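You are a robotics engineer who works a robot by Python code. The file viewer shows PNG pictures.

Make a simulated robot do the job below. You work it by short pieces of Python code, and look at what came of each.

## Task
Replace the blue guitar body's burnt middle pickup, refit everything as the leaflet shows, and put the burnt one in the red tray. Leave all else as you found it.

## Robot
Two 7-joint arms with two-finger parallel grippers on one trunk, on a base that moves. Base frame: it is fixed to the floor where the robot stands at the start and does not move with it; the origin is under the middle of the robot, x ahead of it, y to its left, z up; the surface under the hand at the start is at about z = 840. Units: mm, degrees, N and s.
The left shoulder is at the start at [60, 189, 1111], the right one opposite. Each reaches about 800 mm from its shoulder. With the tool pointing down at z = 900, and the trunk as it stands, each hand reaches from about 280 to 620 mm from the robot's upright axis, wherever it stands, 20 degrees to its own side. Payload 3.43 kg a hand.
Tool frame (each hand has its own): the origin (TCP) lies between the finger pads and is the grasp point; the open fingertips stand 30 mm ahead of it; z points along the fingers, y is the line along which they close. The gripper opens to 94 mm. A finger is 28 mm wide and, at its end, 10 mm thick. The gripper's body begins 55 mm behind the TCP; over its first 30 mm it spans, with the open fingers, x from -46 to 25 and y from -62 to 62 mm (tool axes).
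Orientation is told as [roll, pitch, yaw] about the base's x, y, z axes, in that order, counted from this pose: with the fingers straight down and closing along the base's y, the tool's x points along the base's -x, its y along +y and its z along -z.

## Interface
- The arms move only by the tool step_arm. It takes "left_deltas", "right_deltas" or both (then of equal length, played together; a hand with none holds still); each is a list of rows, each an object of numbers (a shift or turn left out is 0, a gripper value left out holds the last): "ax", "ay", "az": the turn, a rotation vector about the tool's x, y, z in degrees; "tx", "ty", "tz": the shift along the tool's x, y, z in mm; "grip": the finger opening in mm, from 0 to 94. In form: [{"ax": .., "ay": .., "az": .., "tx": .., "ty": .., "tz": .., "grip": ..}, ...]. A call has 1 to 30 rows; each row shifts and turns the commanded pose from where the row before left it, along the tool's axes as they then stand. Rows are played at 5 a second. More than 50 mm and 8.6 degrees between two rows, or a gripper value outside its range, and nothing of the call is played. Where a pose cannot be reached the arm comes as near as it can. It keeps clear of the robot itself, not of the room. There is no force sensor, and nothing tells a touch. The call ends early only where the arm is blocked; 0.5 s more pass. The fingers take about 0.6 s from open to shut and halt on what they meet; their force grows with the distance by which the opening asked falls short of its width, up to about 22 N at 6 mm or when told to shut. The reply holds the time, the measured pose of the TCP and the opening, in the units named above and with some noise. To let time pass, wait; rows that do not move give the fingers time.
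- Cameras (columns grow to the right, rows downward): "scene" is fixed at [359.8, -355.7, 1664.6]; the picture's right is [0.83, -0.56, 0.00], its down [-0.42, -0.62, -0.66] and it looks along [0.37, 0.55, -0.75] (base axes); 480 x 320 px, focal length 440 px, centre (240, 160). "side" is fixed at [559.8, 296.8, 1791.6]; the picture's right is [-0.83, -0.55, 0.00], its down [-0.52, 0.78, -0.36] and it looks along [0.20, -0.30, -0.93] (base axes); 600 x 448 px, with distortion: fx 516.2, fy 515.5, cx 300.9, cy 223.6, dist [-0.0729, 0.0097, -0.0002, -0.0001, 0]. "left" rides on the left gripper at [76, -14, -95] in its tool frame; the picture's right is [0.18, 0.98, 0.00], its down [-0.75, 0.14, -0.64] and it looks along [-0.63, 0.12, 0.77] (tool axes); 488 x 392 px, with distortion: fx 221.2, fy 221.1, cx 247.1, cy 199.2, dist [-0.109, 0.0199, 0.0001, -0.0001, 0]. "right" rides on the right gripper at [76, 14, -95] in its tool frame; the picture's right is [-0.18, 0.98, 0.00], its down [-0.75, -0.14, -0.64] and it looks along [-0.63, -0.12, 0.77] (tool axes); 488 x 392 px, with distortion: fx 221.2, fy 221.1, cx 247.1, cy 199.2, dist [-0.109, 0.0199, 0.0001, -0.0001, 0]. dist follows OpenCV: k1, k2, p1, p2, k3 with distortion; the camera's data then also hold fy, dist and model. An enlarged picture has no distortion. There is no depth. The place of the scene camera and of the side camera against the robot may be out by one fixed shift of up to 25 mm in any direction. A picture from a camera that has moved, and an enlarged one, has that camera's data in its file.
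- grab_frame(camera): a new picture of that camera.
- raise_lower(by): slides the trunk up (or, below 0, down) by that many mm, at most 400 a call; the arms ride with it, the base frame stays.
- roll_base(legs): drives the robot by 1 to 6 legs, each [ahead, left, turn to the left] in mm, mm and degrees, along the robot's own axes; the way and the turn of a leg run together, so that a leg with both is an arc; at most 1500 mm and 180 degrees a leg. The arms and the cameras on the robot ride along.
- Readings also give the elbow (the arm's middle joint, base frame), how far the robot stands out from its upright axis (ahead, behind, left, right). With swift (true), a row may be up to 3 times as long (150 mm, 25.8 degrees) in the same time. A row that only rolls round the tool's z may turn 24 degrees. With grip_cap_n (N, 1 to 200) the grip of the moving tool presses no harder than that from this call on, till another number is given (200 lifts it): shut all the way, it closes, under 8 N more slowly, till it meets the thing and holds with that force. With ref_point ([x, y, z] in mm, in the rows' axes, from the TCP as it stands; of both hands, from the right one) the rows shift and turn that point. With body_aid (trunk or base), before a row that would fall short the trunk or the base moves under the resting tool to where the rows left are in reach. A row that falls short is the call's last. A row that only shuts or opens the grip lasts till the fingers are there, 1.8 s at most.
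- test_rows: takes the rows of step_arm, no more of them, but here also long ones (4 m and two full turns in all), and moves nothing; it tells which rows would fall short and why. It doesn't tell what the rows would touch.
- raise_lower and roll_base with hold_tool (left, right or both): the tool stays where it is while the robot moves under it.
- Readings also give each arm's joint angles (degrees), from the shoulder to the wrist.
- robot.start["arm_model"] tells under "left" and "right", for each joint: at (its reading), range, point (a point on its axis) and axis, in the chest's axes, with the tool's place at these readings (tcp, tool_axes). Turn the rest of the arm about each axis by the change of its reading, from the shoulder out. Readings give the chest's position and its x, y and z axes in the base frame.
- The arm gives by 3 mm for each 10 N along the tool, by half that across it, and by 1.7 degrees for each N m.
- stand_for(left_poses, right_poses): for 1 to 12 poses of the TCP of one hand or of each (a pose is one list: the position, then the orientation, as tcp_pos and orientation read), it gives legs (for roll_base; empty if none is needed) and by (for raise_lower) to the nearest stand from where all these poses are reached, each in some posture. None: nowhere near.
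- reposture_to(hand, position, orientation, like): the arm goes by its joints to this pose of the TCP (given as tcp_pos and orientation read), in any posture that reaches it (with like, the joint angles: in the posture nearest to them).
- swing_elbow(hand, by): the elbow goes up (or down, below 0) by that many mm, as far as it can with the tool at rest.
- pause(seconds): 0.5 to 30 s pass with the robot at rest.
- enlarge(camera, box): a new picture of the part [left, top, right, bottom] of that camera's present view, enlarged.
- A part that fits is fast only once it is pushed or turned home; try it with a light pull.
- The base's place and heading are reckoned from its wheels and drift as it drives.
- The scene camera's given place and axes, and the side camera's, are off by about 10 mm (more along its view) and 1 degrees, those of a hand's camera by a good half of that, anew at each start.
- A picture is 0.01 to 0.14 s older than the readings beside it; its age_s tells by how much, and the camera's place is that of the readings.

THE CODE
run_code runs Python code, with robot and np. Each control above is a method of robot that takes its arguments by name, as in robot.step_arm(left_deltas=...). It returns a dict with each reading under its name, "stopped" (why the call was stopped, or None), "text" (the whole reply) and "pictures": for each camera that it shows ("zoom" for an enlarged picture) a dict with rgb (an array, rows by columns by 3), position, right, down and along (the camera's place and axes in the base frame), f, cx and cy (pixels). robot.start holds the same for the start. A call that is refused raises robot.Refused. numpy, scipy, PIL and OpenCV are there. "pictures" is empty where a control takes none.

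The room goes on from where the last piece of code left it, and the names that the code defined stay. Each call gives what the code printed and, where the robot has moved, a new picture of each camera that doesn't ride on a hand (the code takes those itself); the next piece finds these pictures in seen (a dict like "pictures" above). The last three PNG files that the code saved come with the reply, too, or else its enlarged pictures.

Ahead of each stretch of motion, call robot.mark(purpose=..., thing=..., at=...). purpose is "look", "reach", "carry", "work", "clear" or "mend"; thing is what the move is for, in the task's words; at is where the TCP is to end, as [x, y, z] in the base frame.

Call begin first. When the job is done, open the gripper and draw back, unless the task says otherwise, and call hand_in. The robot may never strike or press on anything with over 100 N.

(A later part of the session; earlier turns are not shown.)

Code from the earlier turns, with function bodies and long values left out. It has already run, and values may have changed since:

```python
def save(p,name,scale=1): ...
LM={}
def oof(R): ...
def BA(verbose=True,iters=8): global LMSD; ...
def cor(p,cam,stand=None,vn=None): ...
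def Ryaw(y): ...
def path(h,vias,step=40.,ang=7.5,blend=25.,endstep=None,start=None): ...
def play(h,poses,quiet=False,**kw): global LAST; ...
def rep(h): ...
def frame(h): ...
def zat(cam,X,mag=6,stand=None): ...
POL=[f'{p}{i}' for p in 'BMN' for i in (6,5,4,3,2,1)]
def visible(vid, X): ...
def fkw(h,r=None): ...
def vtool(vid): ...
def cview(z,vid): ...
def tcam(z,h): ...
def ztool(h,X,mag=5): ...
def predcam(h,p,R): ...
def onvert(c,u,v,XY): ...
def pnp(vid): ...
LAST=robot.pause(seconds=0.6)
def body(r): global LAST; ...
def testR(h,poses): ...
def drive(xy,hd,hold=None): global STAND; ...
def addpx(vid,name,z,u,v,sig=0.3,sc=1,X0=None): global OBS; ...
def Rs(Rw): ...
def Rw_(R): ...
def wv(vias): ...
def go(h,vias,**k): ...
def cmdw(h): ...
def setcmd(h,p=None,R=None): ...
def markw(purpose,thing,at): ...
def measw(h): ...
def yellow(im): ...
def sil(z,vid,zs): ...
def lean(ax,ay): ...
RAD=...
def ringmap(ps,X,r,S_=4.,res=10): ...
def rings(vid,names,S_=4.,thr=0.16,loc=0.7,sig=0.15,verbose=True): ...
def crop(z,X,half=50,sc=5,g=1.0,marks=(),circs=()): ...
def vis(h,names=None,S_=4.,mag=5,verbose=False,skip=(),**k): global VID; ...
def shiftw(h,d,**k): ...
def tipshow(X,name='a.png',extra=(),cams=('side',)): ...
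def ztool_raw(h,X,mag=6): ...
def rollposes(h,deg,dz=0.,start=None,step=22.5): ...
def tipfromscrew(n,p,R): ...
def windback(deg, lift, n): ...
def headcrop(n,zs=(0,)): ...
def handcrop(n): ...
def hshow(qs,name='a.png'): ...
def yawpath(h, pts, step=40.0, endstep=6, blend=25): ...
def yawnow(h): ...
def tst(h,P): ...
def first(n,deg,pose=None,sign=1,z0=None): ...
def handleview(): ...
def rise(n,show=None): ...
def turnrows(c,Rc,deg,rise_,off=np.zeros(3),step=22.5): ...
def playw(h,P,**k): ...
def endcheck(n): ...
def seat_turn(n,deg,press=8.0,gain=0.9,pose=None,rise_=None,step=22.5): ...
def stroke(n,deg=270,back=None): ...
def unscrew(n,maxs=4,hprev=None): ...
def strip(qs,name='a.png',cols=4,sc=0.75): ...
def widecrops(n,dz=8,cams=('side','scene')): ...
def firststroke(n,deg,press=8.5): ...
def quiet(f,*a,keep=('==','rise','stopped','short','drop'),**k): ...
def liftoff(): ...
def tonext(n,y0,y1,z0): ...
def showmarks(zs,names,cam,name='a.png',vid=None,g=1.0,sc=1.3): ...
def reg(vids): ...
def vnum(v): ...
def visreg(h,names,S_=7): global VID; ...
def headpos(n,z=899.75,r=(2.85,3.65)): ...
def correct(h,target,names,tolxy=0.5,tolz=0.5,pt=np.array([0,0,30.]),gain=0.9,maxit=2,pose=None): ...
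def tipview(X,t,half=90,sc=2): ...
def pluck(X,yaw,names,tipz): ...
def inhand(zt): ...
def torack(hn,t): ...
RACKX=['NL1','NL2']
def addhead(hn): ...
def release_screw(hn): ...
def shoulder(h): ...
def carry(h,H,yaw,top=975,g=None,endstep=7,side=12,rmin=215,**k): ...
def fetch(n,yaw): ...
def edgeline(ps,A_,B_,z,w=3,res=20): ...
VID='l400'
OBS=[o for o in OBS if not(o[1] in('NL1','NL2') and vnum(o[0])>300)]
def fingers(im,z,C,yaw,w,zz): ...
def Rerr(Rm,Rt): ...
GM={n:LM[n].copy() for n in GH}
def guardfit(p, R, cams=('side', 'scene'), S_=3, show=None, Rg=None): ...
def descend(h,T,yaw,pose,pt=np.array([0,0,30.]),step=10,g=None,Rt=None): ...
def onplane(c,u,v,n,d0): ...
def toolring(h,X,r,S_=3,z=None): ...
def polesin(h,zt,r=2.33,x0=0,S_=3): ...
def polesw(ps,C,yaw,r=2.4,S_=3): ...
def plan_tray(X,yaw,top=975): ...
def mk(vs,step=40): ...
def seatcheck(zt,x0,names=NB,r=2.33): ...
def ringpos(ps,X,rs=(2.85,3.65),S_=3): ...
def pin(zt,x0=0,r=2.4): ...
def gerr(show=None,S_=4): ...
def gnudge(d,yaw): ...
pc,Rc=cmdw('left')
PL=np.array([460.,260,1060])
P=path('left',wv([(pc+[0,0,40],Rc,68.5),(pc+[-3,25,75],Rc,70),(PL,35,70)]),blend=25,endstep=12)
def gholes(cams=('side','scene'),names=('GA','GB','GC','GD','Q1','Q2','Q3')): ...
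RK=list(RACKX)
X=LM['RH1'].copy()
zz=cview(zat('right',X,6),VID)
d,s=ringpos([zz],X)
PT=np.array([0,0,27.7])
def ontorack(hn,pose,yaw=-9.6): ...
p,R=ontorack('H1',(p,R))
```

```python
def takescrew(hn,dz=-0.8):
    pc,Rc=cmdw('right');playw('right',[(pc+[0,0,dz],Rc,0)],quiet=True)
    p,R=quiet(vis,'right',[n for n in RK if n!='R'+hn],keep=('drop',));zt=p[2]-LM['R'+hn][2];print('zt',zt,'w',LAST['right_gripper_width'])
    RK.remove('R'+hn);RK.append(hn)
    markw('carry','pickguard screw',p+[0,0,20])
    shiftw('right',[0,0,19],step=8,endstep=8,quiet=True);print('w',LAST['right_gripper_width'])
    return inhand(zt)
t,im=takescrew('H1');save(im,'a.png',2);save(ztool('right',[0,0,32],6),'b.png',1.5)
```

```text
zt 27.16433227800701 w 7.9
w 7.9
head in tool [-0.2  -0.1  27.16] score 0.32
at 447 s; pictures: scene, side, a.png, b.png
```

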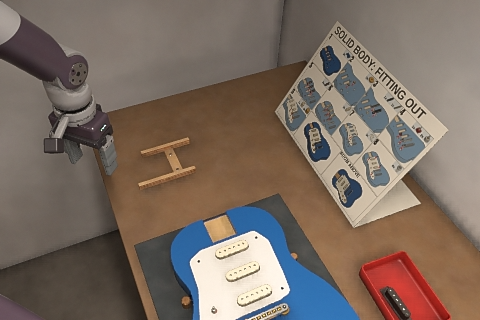

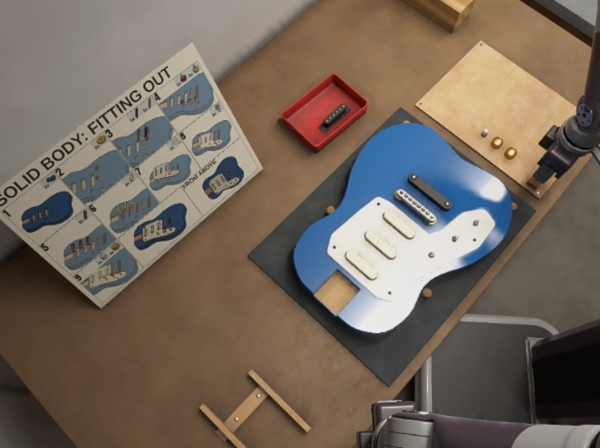

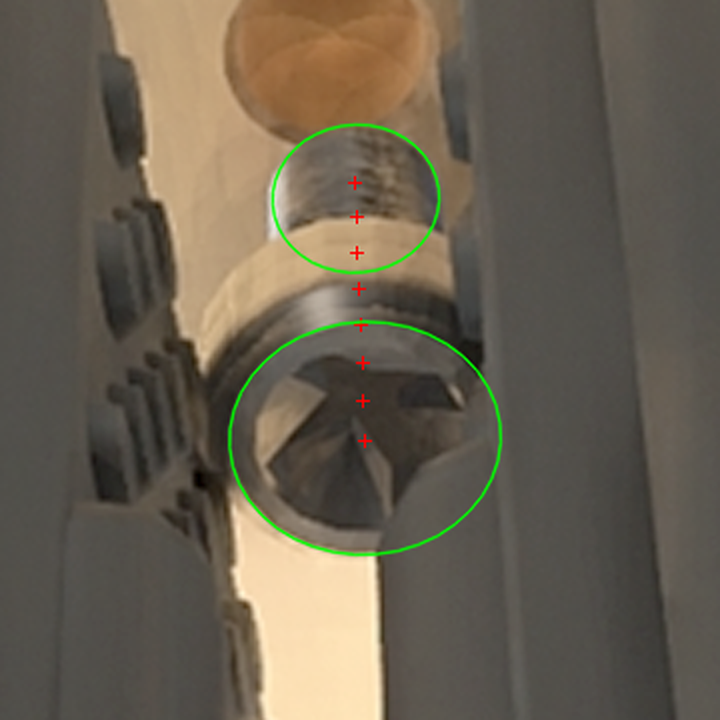

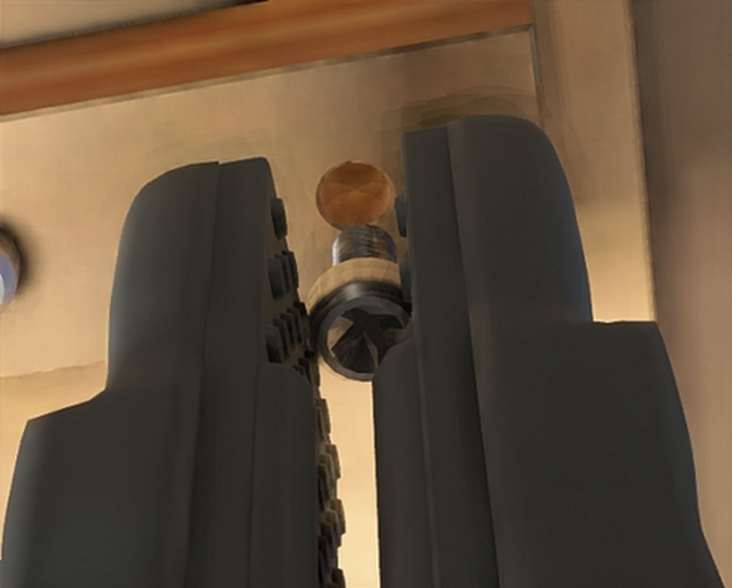

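```python
GOFF=dict(GA=(0.45,-0.5),GB=(0.3,-0.42),GC=(0.5,-0.17),GD=(0.25,0.05),Q1=(0.3,-0.05),Q2=(0.2,0),Q3=(0.37,-0.1))
for n,d in GOFF.items(): LM[n]=GM[n]+np.r_[d,0]
POL2=[n for n in POL if n[0]!='M'];print([n for n in ('T1','T2','GA','GB','GC','GD','Q1') if n in LMSD])
GN=POL+['Q1','Q2','Q3','T1','T2','GA','GB','GC','GD']
def holetarget(k): return np.r_[(LM['G'+k][:2]+(LM['D'+k][:2]+LM['S'+k][:2])/2)/2,891.45]
TS=t+[0,0,13]
def tohole(k,yaw,off):
    Ht=holetarget(k);markw('carry','pickguard screw',Ht+[0,0,35.5])
    carry('right',Ht-Ryaw(yaw)@TS+[0,0,6]+off,yaw,top=962,endstep=6)
    p,R=vis('right',[n for n in GN if n!='G'+k],verbose=True);print('tip err',Ht-(p+R@TS));return p,R
p,R=tohole('D',-20,np.array([1.2,0,-1.5]))
save(tipview(LM['GD'],TS),'a.png',2);save(frame('right'),'c.png',1.5)
```

```text
['T1', 'T2', 'GA', 'GB', 'GC', 'GD', 'Q1']
B6(-0.66,-0.48|0.31) M6(-0.68,-0.49|0.32) M5(-0.67,-0.48|0.33) N3(-0.52,-0.53|0.32) N2(-0.54,-0.51|0.33) N1(-0.51,-0.46|0.32) Q3(-0.28,-0.49|0.22) GA(-0.86,-0.83|0.33) 
r369 8 rms 0.81 vn [ 0.52 -0.11  0.34 -0.1   0.06 -0.01] tool [ 470.23 -141.48  937.81] [ -0.33   0.03 -19.79]
tip err [ 0.96 -1.98 -6.2 ]
at 450 s; pictures: scene, side, a.png, c.png
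```

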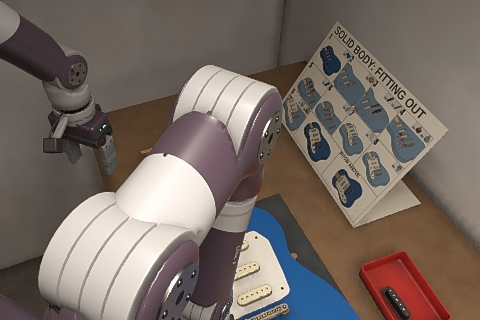

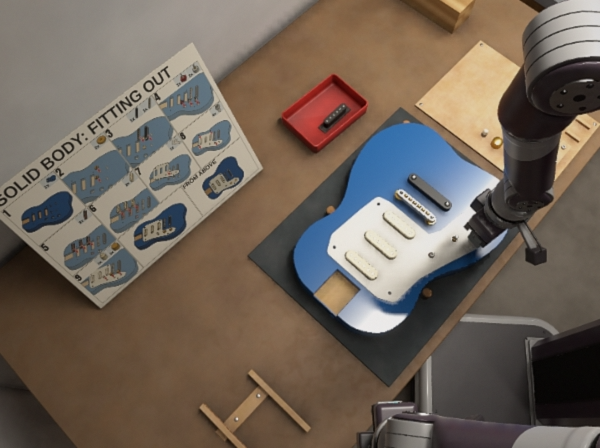

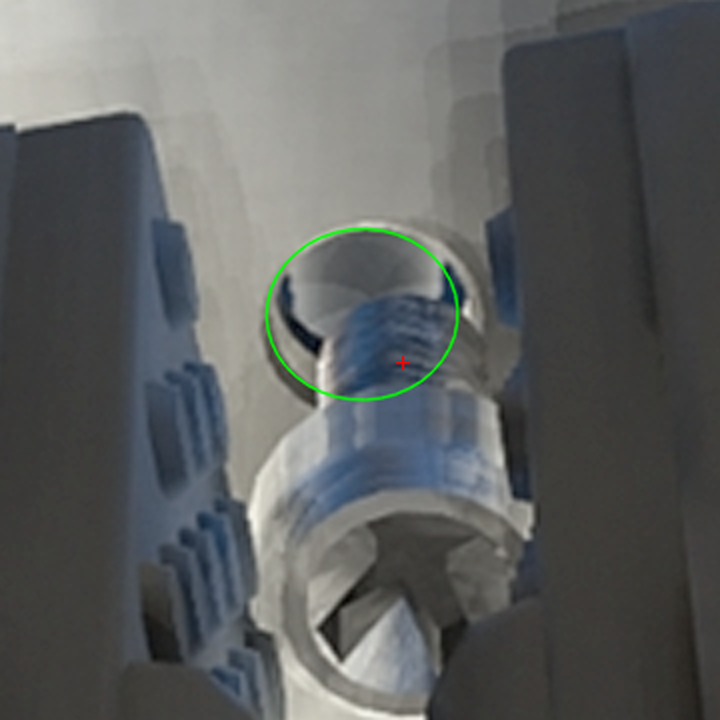

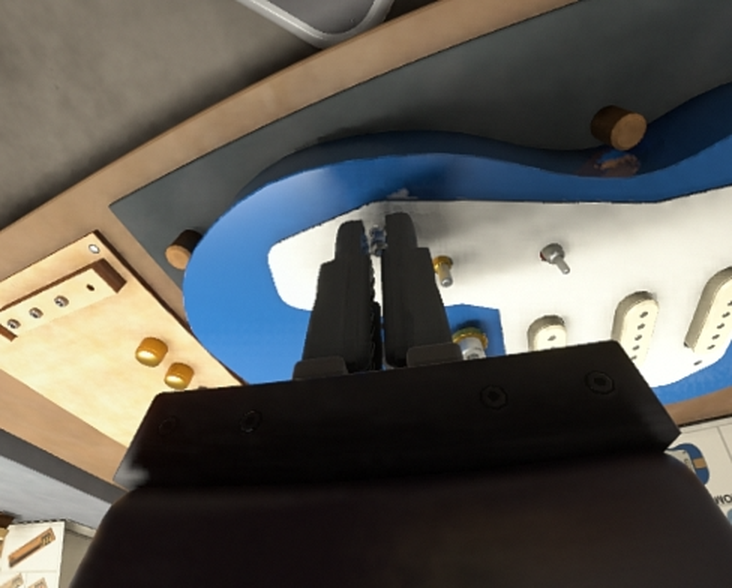

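```python
def holeerr(k,names=None,show=None):
    p,R=quiet(vis,'right',names or [n for n in GN if n!='G'+k]+RK,keep=('drop',));n=len([o for o in OBS if o[0]==VID])
    X=LM['G'+k];z=cview(zat('right',X+[0,0,3],6),VID);d,s=ringpos([z],X,(3.35,),1.5)
    tip=p+R@TS;e=holetarget(k)-tip
    print('n',n,'tip err',e,'hole seen',d,'%.2f'%s,'ori',oof(R))
    if show: save(crop(z,X+[0,0,3],half=90,sc=4,g=.75,circs=[(X+np.r_[d,0],3.35),(tip,2.4)]),show)
    return p,R,e,d,s
p,R,e,d,s=holeerr('D',show='a.png')
z=cview(zat('right',LM['GD']+[0,0,3],6),VID)
for r_ in(2.6,2.9,3.1,3.25,3.4,3.55): print(r_,ringpos([z],LM['GD'],(r_,),1.5))
```

```text
dropped ['GA']
n 10 tip err [ 1.21 -1.99 -6.51] hole seen [0.49 0.06] 0.14 ori [ -0.3    0.21 -19.82]
2.6 (array([-0.17,  0.43]), np.float64(0.1359331333180412))
2.9 (array([0.14, 0.6 ]), np.float64(0.12658765749383558))
3.1 (array([0.26, 0.31]), np.float64(0.1291967120702715))
3.25 (array([0.38, 0.03]), np.float64(0.12999039247076866))
3.4 (array([0.55, 0.07]), np.float64(0.1228446749817784))
3.55 (array([0.74, 0.14]), np.float64(0.11773368786359627))
at 450 s; pictures: a.png
```

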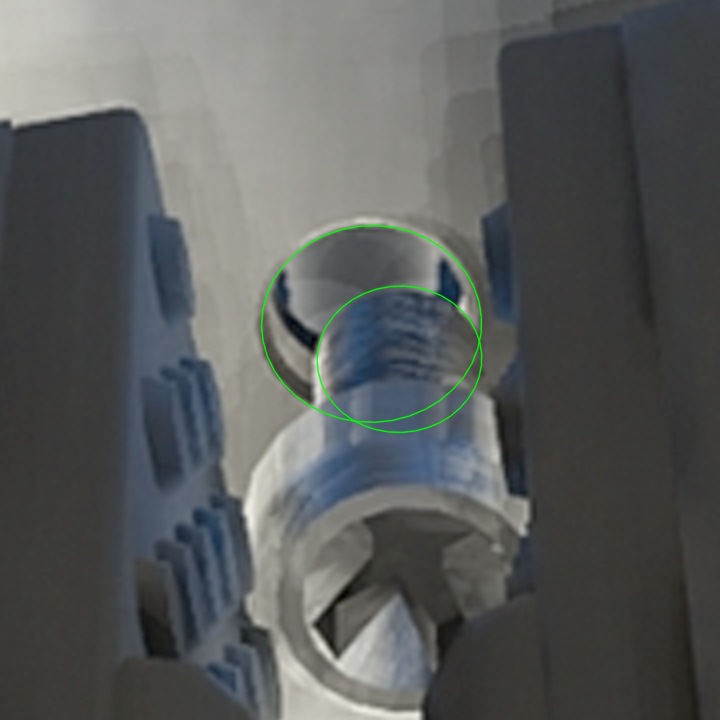

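```python
pc,Rc=cmdw('right')
playw('right',[(pc+[e[0],e[1],-2],Rc),(pc+[e[0],e[1],e[2]+1.8],Rc)],quiet=True)
p,R,e,d,s=holeerr('D',show='a.png')
```

```text
n 4 tip err [-1.72  0.59 -0.75] hole seen [0.68 0.12] 0.07 ori [ -0.31   0.23 -19.74]
at 451 s; pictures: scene, side, a.png
```

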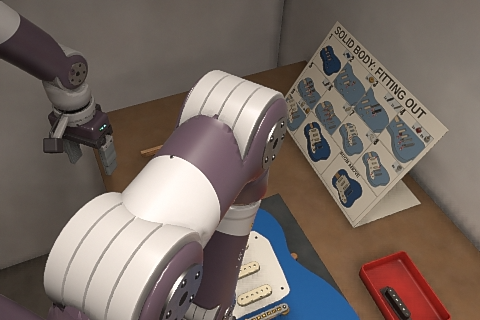

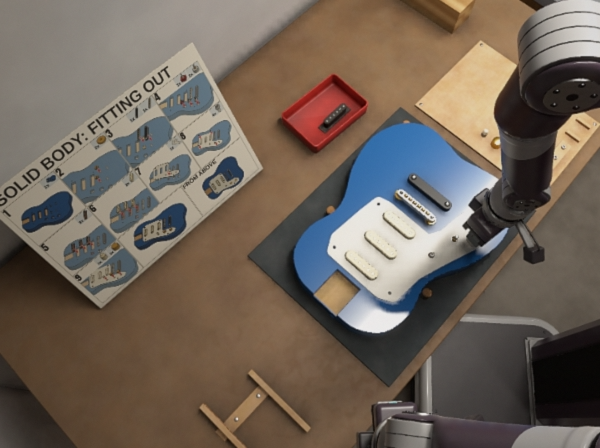

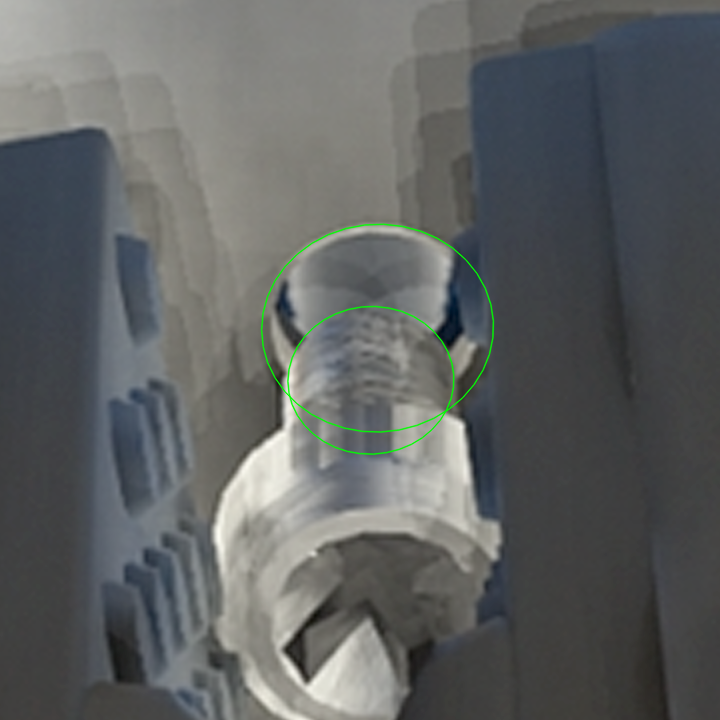

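```python
def vis2(h,names):
    # two passes: the second refines the rings from the first fit, so far landmarks count too
    p,R=quiet(vis,h,names,keep=(),loc=1.3)
    return p,R
def holeerr(k,names=None,show=None):
    p,R=vis2('right',names or [n for n in GN if n!='G'+k]+RK);n=len([o for o in OBS if o[0]==VID])
    X=LM['G'+k];z=cview(zat('right',X+[0,0,3],6),VID);d,s=ringpos([z],X,(3.35,),1.5)
    tip=p+R@TS;e=holetarget(k)-tip
    print('n',n,'tip err',e,'ori',oof(R),'act-cmd',p-cmdw('right')[0])
    if show: save(crop(z,X+[0,0,3],half=90,sc=4,g=.75,circs=[(X,3.35),(tip,2.4)]),show)
    return p,R,e
p,R,e=holeerr('D')
shiftw('right',[e[0]*0.7,e[1]*0.7,0.2],step=4,endstep=4,quiet=True)
p,R,e=holeerr('D',show='a.png')
```

```text
n 7 tip err [-1.4   0.57 -0.63] ori [ -0.27   0.14 -19.77] act-cmd [-0.85  1.57  0.84]
n 8 tip err [ 0.37  1.27 -1.55] ori [ -0.26   0.22 -19.78] act-cmd [-1.6   0.44  1.56]
at 452 s; pictures: scene, side, a.png
```

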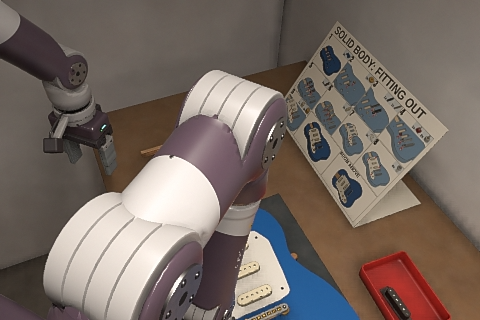

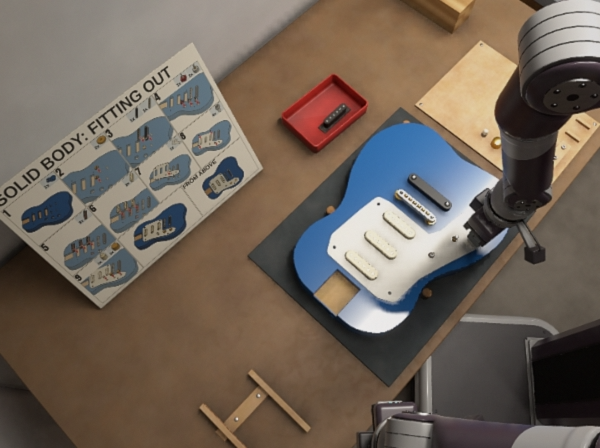

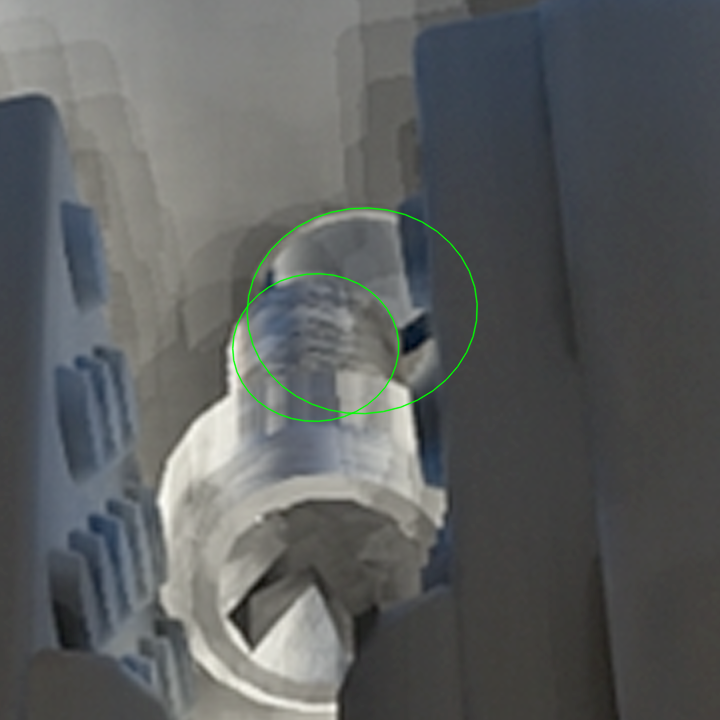

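```python
pc,Rc=cmdw('right')
playw('right',[(pc+[0.3,0.75,-0.7],Rc),(pc+[0.3,0.75,-2.8],Rc)],quiet=True)
p,R,e=holeerr('D',show='a.png');t2,_=inhand(27.16)
```

```text
n 6 tip err [-1.17  0.39  0.57] ori [ -0.32   0.16 -19.8 ] act-cmd [-0.38  0.63  2.24]
head in tool [-0.3  -0.2  27.16] score 0.26
at 453 s; pictures: scene, side, a.png
```

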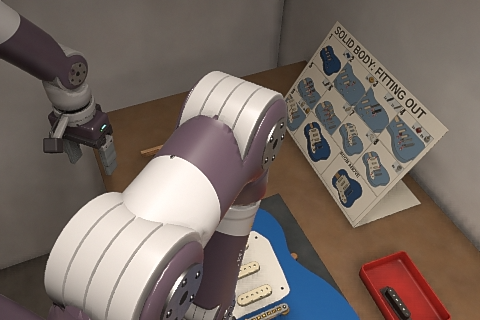

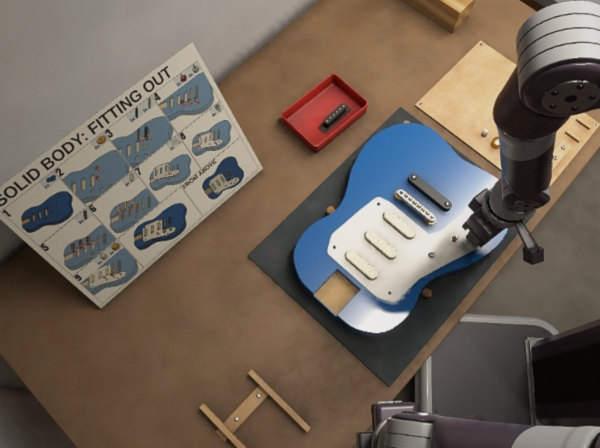

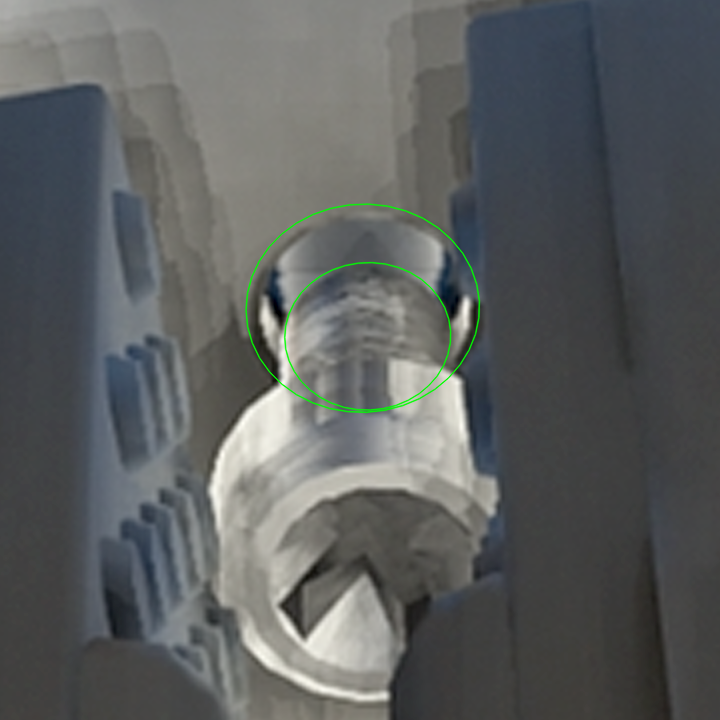

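```python
pc,Rc=cmdw('right')
playw('right',[(pc+[-0.8,0.3,-0.2],Rc),(pc+[-0.8,0.3,-1.6],Rc)],quiet=True)
p,R,e=holeerr('D',show='a.png');t2,_=inhand(27.16)
```

```text
n 6 tip err [-0.12  0.14  3.15] ori [ -0.34   0.12 -19.82] act-cmd [-0.65  0.61  1.26]
head in tool [-0.3  -0.2  27.16] score 0.26
at 453 s; pictures: scene, side, a.png
```

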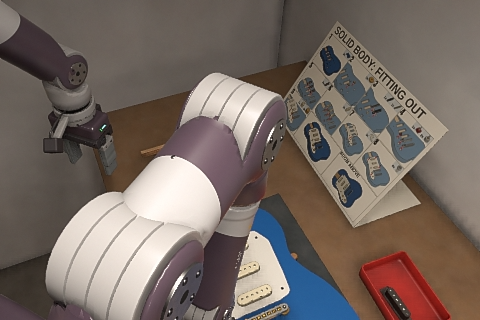

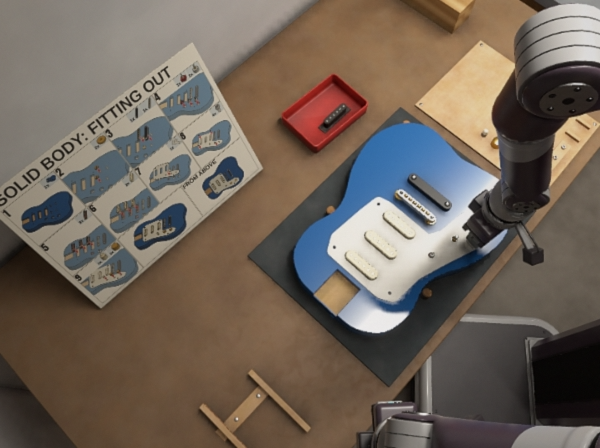

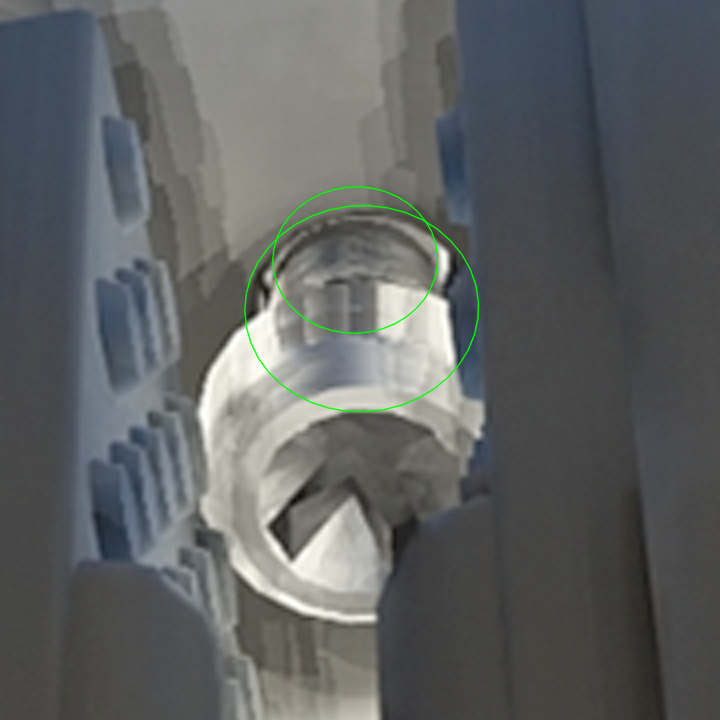

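```python
def sidehead(k,z=899.75):
    X=np.r_[LM['S'+k][:2],z];zz=cor(zat('side',X,6),'side');return crop(zz,X,half=40,sc=4,g=.8,circs=[(X,3.65)])
def handstart(k,e,deg=-110):
    markw('work','pickguard screw',holetarget(k)+[0,0,35.3])
    pc,Rc=cmdw('right');c=pc+[e[0]*.5,e[1]*.5,-(4.7-e[2])-1.8]
    playw('right',[((pc+c)/2,Rc),(c,Rc)],quiet=True)
    p,R,e=holeerr(k);t2,_=inhand(TS[2]-13)
    playw('right',turnrows(c,Rc,deg,0.8*deg/360,step=22),quiet=True)
    p,R,e=holeerr(k,show='a.png');t2,im=inhand(TS[2]-13);print(LAST['right_gripper_width']);return p,R,e
p,R,e=handstart('D',e)
```

```text
n 6 tip err [0.19 0.16 4.37] ori [ -0.24   0.21 -19.8 ] act-cmd [-0.87  0.43  3.39]
head in tool [-0.2  -0.2  27.16] score 0.26
n 3 tip err [ 0.02 -0.12  4.63] ori [  -0.22   -0.23 -130.37] act-cmd [-0.31  0.55  3.37]
head in tool [-0.3  -0.1  27.16] score 0.28
7.9
at 456 s; pictures: scene, side, a.png
```

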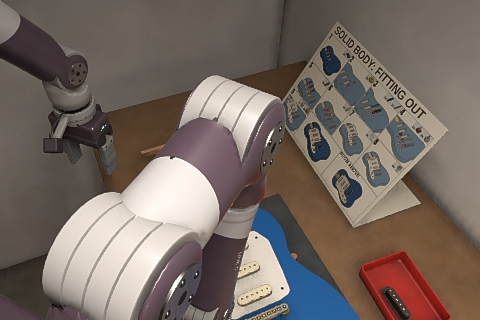

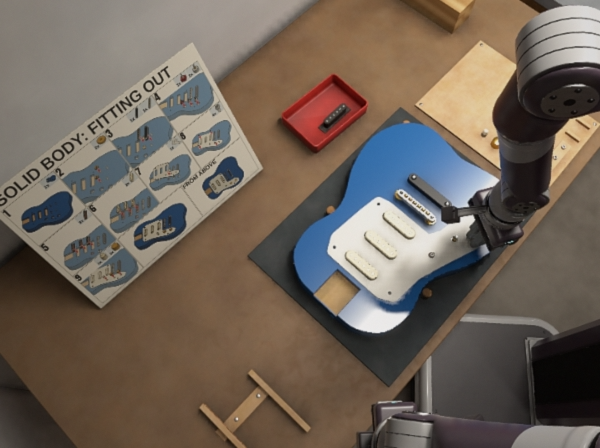

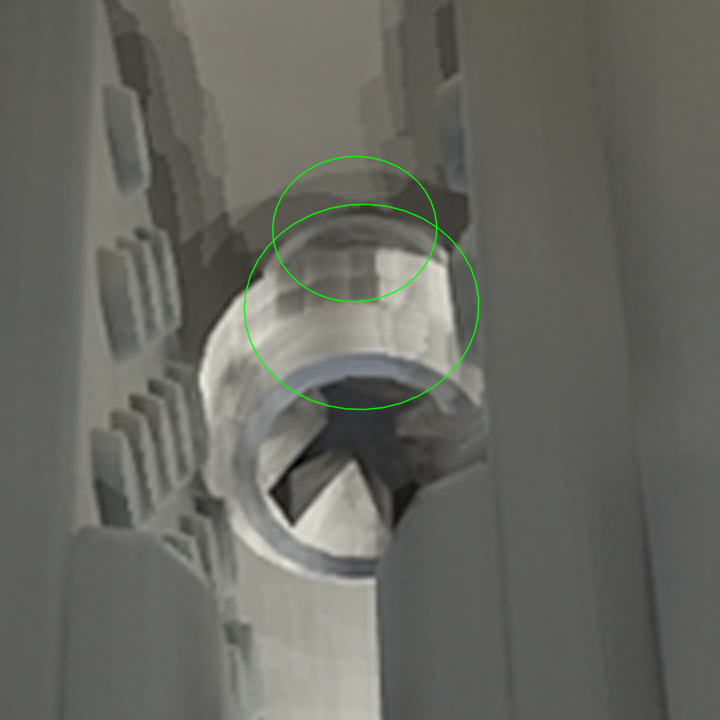

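```python
pc,Rc=cmdw('right')
playw('right',[(pc+[0,0,2.2],Rc),(pc+[0,0,4.6],Rc)],quiet=True)
p,R,e=holeerr('D',show='a.png');t2,im=inhand(TS[2]-13);print(LAST['right_gripper_width'])
```

```text
n 3 tip err [ 0.06 -0.03  4.73] ori [  -0.07   -0.39 -130.12] act-cmd [-0.36  0.6  -1.33]
head in tool [-0.2  -0.1  27.16] score 0.26
7.9
at 456 s; pictures: scene, side, a.png
```

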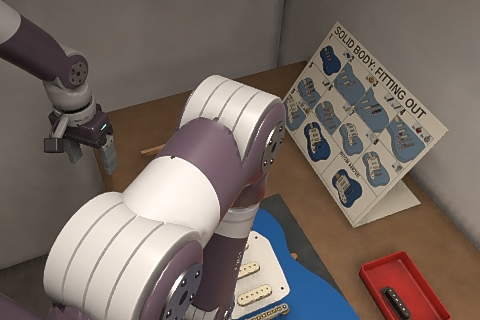

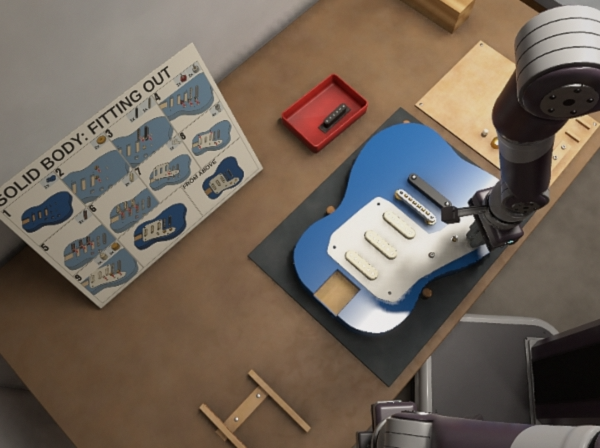

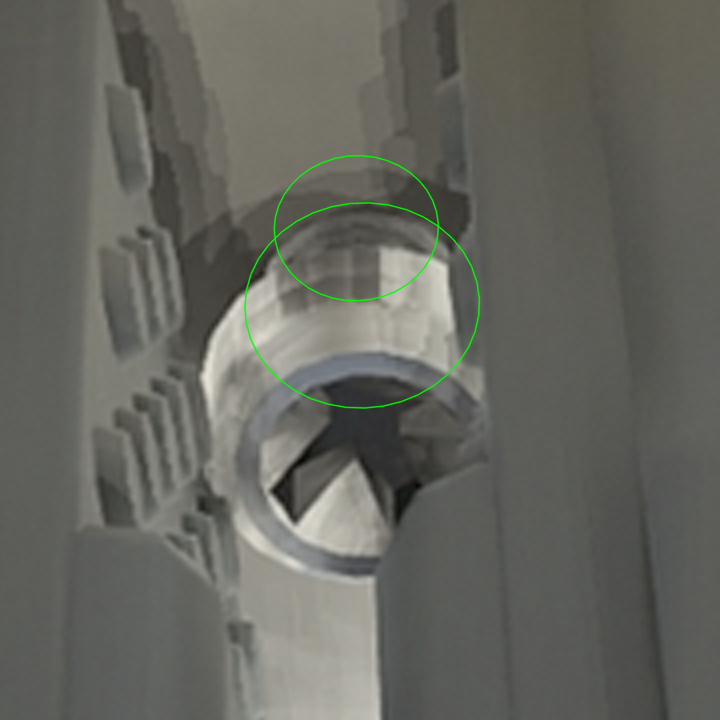

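```python
def nextscrew(hn,yaw=-9.6):
    pc,Rc=cmdw('right');markw('clear','pickguard screw',pc+[0,0,30])
    playw('right',[(pc+[0,0,-1.5],Rc,17)],quiet=True)
    X=LM['R'+hn];markw('reach','pickguard screw',X+[0,0,27.7])
    carry('right',X+[1.2,0,42],yaw,top=958,g=17,rmin=185,side=8)
    p,R=vis2('right',RK);print([o[1] for o in OBS if o[0]==VID],R.T@(X-p))
    descend('right',X,yaw,(p,R),pt=np.array([0,0,28.]),step=10,g=17)
    p,R=vis2('right',RK);h=R.T@(X-p);print([o[1] for o in OBS if o[0]==VID],'head in tool',h,'act-cmd',p-cmdw('right')[0])
    return p,R,h
TURN={'SD':-110}
p,R,h=nextscrew('H2');save(ztool('right',[0,0,28],5),'b.png',1.0)
gholes(('side',))
save(sidehead('D'),'c.png',1.5)
```

```text
['NL1', 'NL2', 'RH4', 'RH3', 'RH2', 'H1'] [-0.7  -0.61 45.44]
['NL1', 'NL2', 'RH4', 'RH3', 'RH2', 'H1'] head in tool [ 0.26 -0.06 27.71] act-cmd [-1.14  0.75  3.15]
side GA [ 0.58 -0.4 ] 0.55 | side GB [ 0.42 -0.35] 0.45 | side GC [ 0.47 -0.11] 0.49 | side GD [0.71 2.38] 0.17 | side Q1 [ 0.42 -0.22] 0.26 | side Q2 [ 0.21 -0.  ] 0.28 | side Q3 [ 0.54 -0.13] 0.38 |
at 463 s; pictures: scene, side, b.png, a.png, c.png
```

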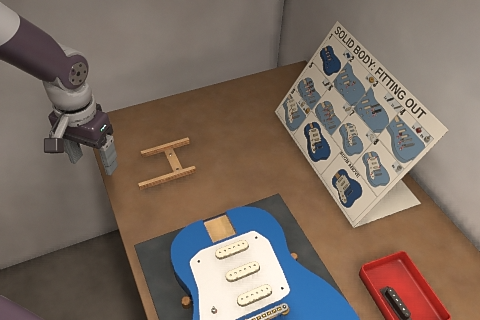

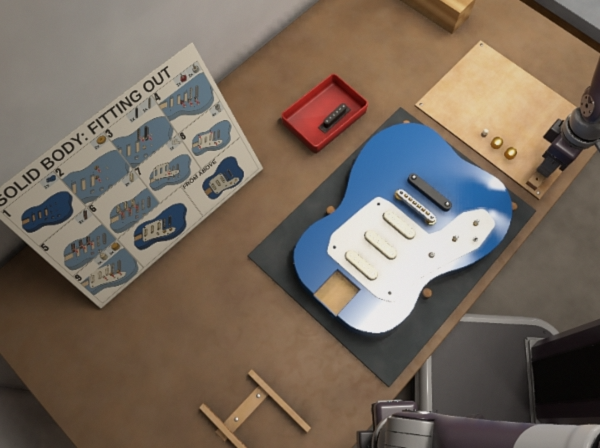

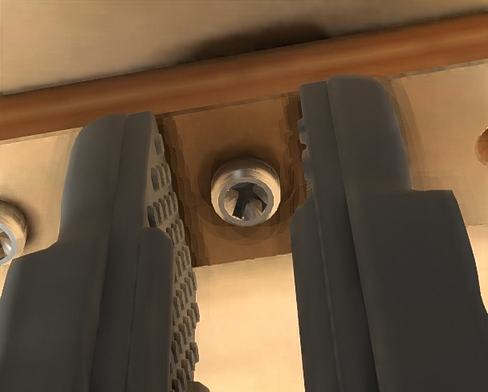

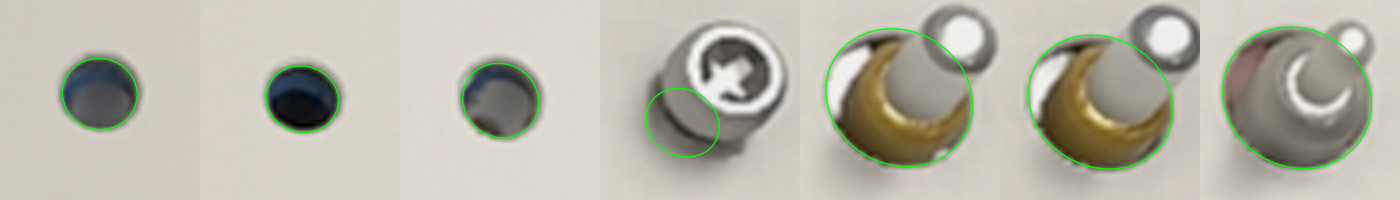

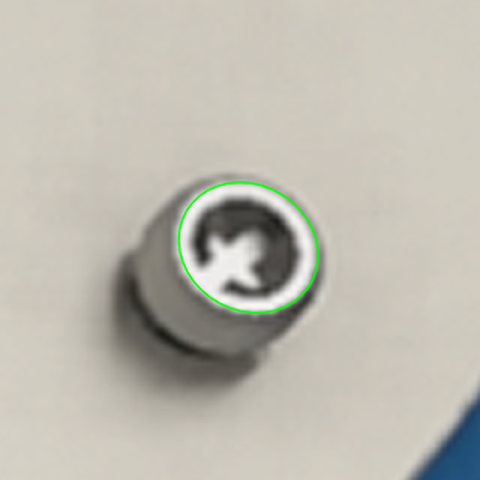

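```python
GN.remove('GD')
t,im=takescrew('H2',dz=-0.3);TS=t+[0,0,13];save(im,'b.png',1.2)
def tohole(k,yaw,off):
    Ht=holetarget(k);markw('carry','pickguard screw',Ht+[0,0,35.5])
    carry('right',Ht-Ryaw(yaw)@TS+[0,0,4]+off,yaw,top=962,endstep=4)
    return holeerr(k,show='a.png')
p,R,e=tohole('A',-9,np.array([1.2,-0.5,-1.0]))
```

```text
zt 28.085404341326125 w 7.5
w 7.6
head in tool [ 0.3  -0.1  28.09] score 0.32
n 18 tip err [-0.34  0.42 -3.23] ori [-0.32  0.38 -9.09] act-cmd [-0.55  0.26  0.22]
at 469 s; pictures: scene, side, b.png, a.png
```

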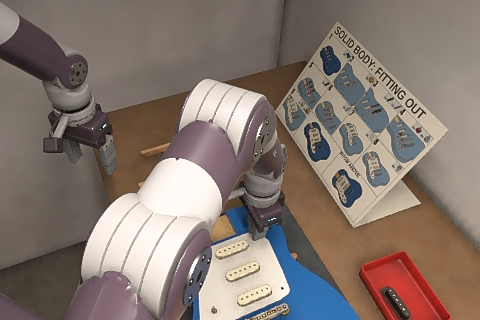

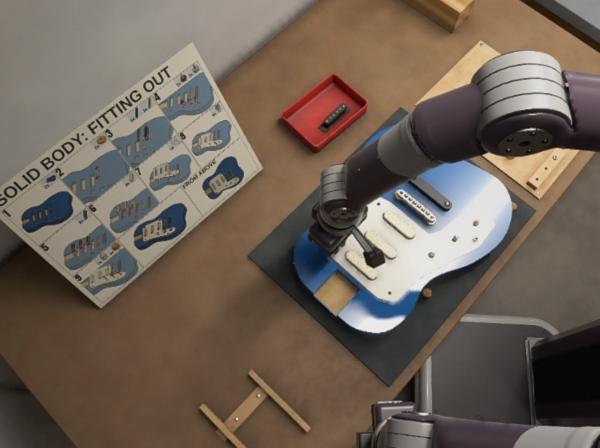

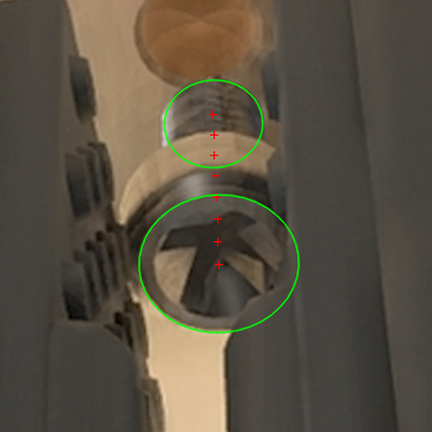

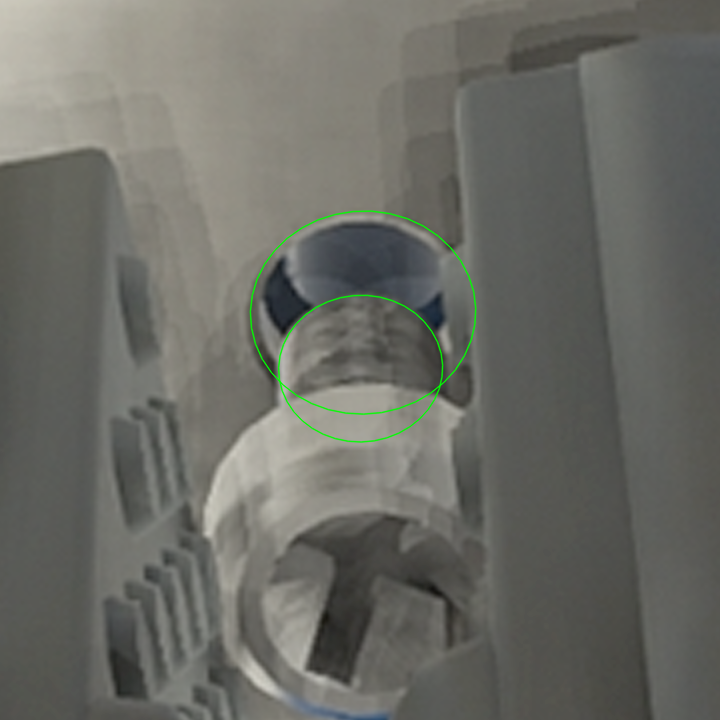

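```python
def enter(k,e,gain=0.7,depth=2.0):
    pc,Rc=cmdw('right');dz=min(e[2]-depth,-1.0)
    playw('right',[(pc+[e[0]*gain,e[1]*gain,dz*0.35],Rc),(pc+[e[0]*gain,e[1]*gain,dz],Rc)],quiet=True)
    p,R,e=holeerr(k,show='a.png');t2,_=inhand(TS[2]-13);return p,R,e
p,R,e=enter('A',e)
```

```text
n 19 tip err [0.5  0.33 1.31] ori [-0.32  0.29 -9.09] act-cmd [-1.22  0.08  0.92]
head in tool [ 0.3  -0.1  28.09] score 0.31
at 470 s; pictures: scene, side, a.png
```

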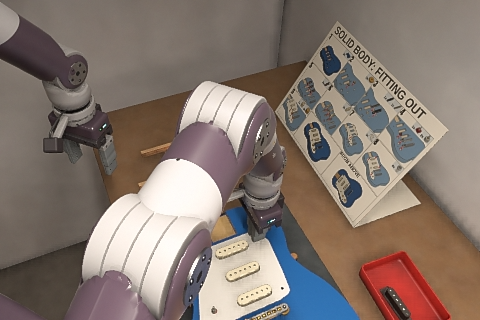

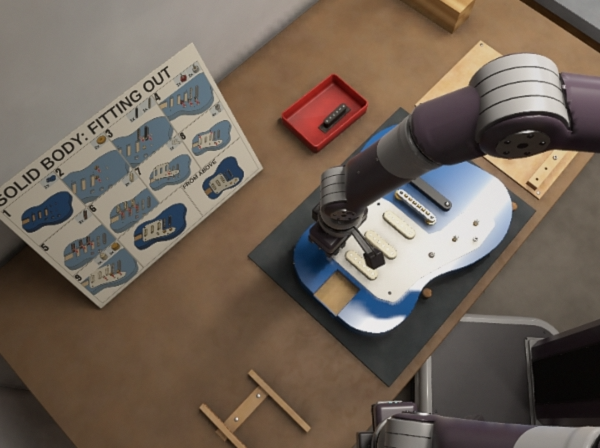

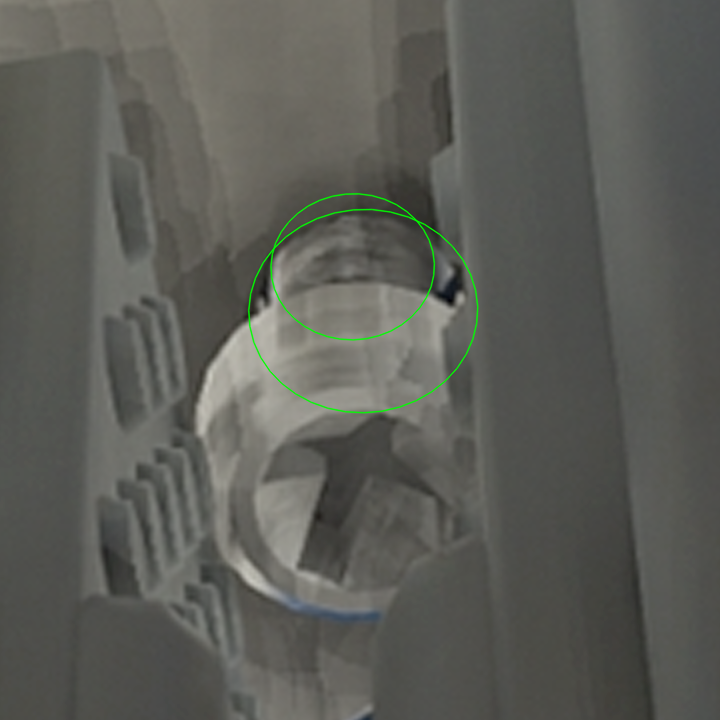

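```python
def bodyoff(k): return np.r_[(LM['D'+k][:2]+LM['S'+k][:2])/2-holetarget(k)[:2],0]
def handstart(k,e,deg=-110):
    markw('work','pickguard screw',holetarget(k)+[0,0,35.3])
    eb=e+bodyoff(k);pc,Rc=cmdw('right');c=pc+[eb[0]*.8,eb[1]*.8,-(4.5-e[2])-2.0]
    playw('right',[(np.r_[c[:2],pc[2]-0.8],Rc),((np.r_[c[:2],pc[2]]+c)/2,Rc),(c,Rc)],quiet=True)
    p,R,e=holeerr(k,show='a.png');t2,_=inhand(TS[2]-13)
    if e[2]<3.7 or abs(t2[0]-TS[0])>0.45: print('not down');return p,R,e
    playw('right',turnrows(c,Rc,deg,0.8*deg/360,step=22),quiet=True);TURN['S'+k]=deg
    p1,R1,e=holeerr(k);t2,im=inhand(TS[2]-13)
    pc,Rc=cmdw('right');playw('right',[(pc+[0,0,2.2],Rc),(pc+[0,0,4.6],Rc)],quiet=True)
    p,R,e=holeerr(k,show='a.png');t2,im=inhand(TS[2]-13);print('rose %.2f'%(p[2]-p1[2]),LAST['right_gripper_width']);return p,R,e
p,R,e=handstart('A',e)
```

```text
n 19 tip err [ 0.27 -0.15  4.84] ori [-0.33  0.23 -9.12] act-cmd [-1.19  0.07  2.58]
head in tool [ 0.4  -0.1  28.09] score 0.31
n 6 tip err [0.36 0.01 5.2 ] ori [  -0.15   -0.27 -118.94] act-cmd [-1.67 -0.54  2.47]
head in tool [ 0.4  -0.1  28.09] score 0.43
n 6 tip err [ 0.32 -0.02  5.08] ori [  -0.3    -0.58 -118.92] act-cmd [-1.43 -0.37 -2.02]
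head in tool [ 0.4  -0.1  28.09] score 0.42
rose 0.11 7.6
at 473 s; pictures: scene, side, a.png
```

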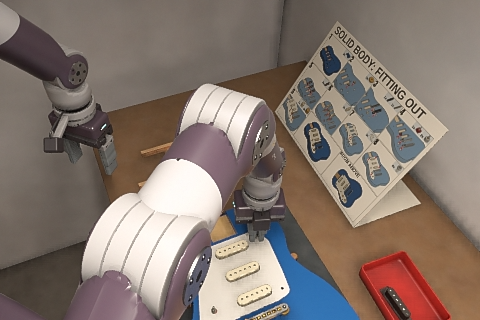

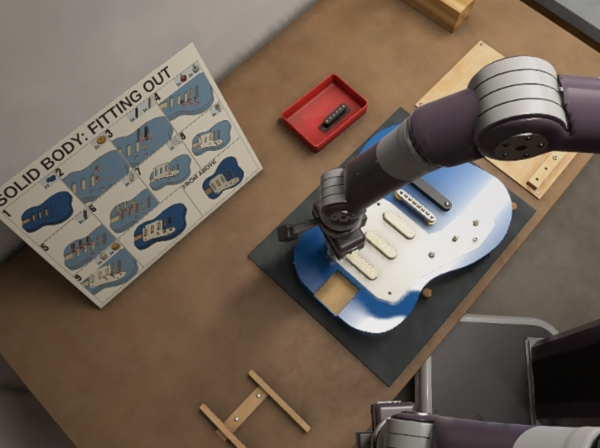

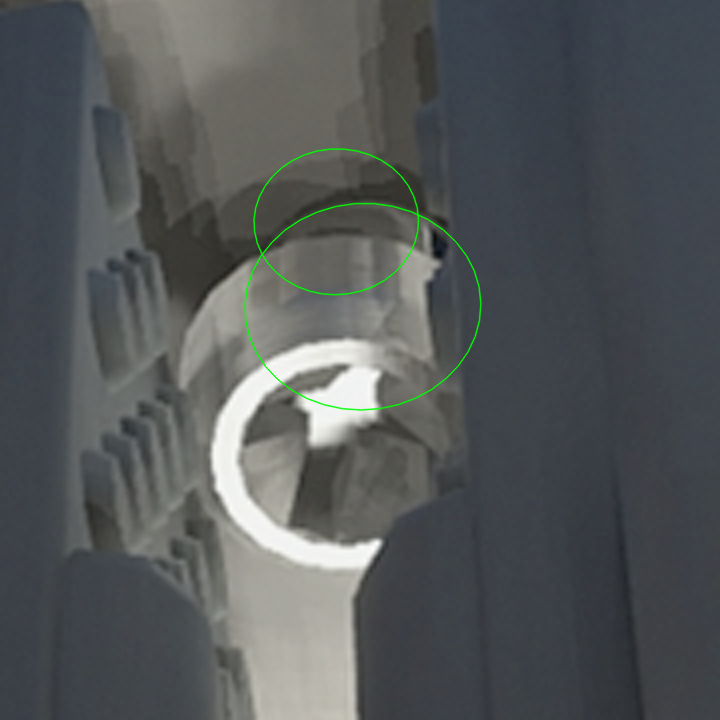

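```python
GN.remove('GA')
p,R,h=nextscrew('H3');save(ztool('right',[0,0,28],5),'b.png',1.0)
gholes(('side',))
```

```text
['NL1', 'NL2', 'RH4', 'RH3', 'H1', 'H2'] [ 0.08  1.68 44.98]
['NL1', 'RH4', 'RH3', 'H1', 'H2'] head in tool [-0.38 -0.39 28.09] act-cmd [-1.43 -1.04  3.08]
side GA [ 0.93 -2.27] 0.38 | side GB [ 0.4  -0.18] 0.45 | side GC [ 0.32 -0.07] 0.54 | side GD [0.77 2.42] 0.17 | side Q1 [ 0.43 -0.2 ] 0.26 | side Q2 [ 0.26 -0.  ] 0.27 | side Q3 [ 0.5  -0.09] 0.40 |
at 480 s; pictures: scene, side, b.png, a.png
```

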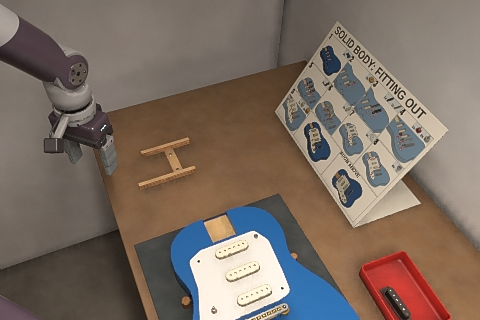

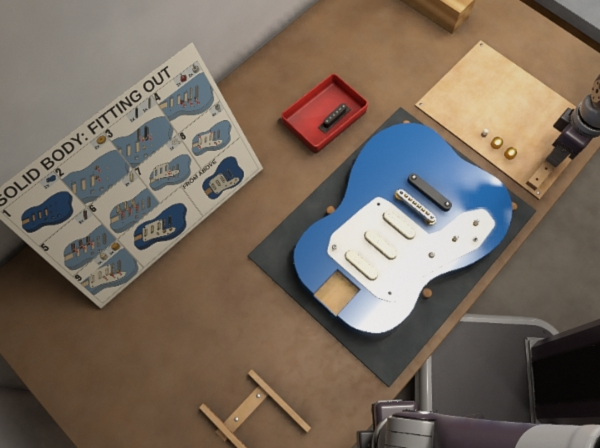

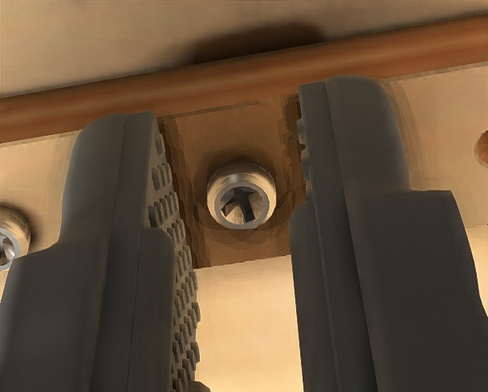

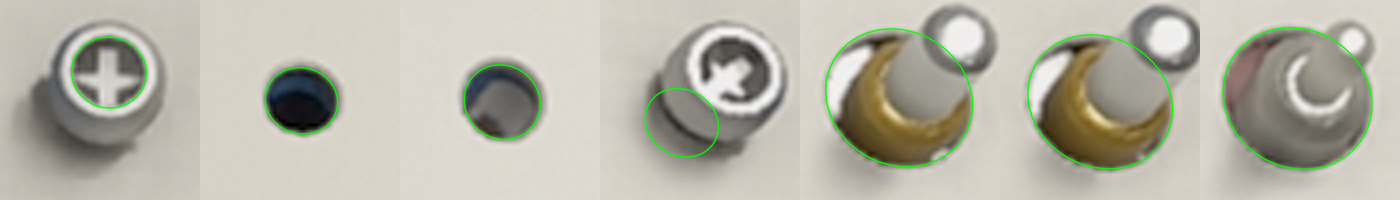

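```python
LM['GB']=GM['GB']+[0.28,-0.27,0];LM['GC']=GM['GC']+[0.32,-0.14,0]
t,im=takescrew('H3',dz=-0.9);TS=t+[0,0,13];save(im,'b.png',1.2)
p,R,e=tohole('C',-9,np.array([1.0,-0.5,-1.0]))
```

```text
zt 28.584672937953997 w 7.5
w 7.5
head in tool [-0.9  -0.1  28.58] score 0.29
n 9 tip err [ 0.47  0.33 -4.23] ori [-0.31  0.29 -9.07] act-cmd [-1.22  0.36  1.23]
at 486 s; pictures: scene, side, b.png, a.png
```

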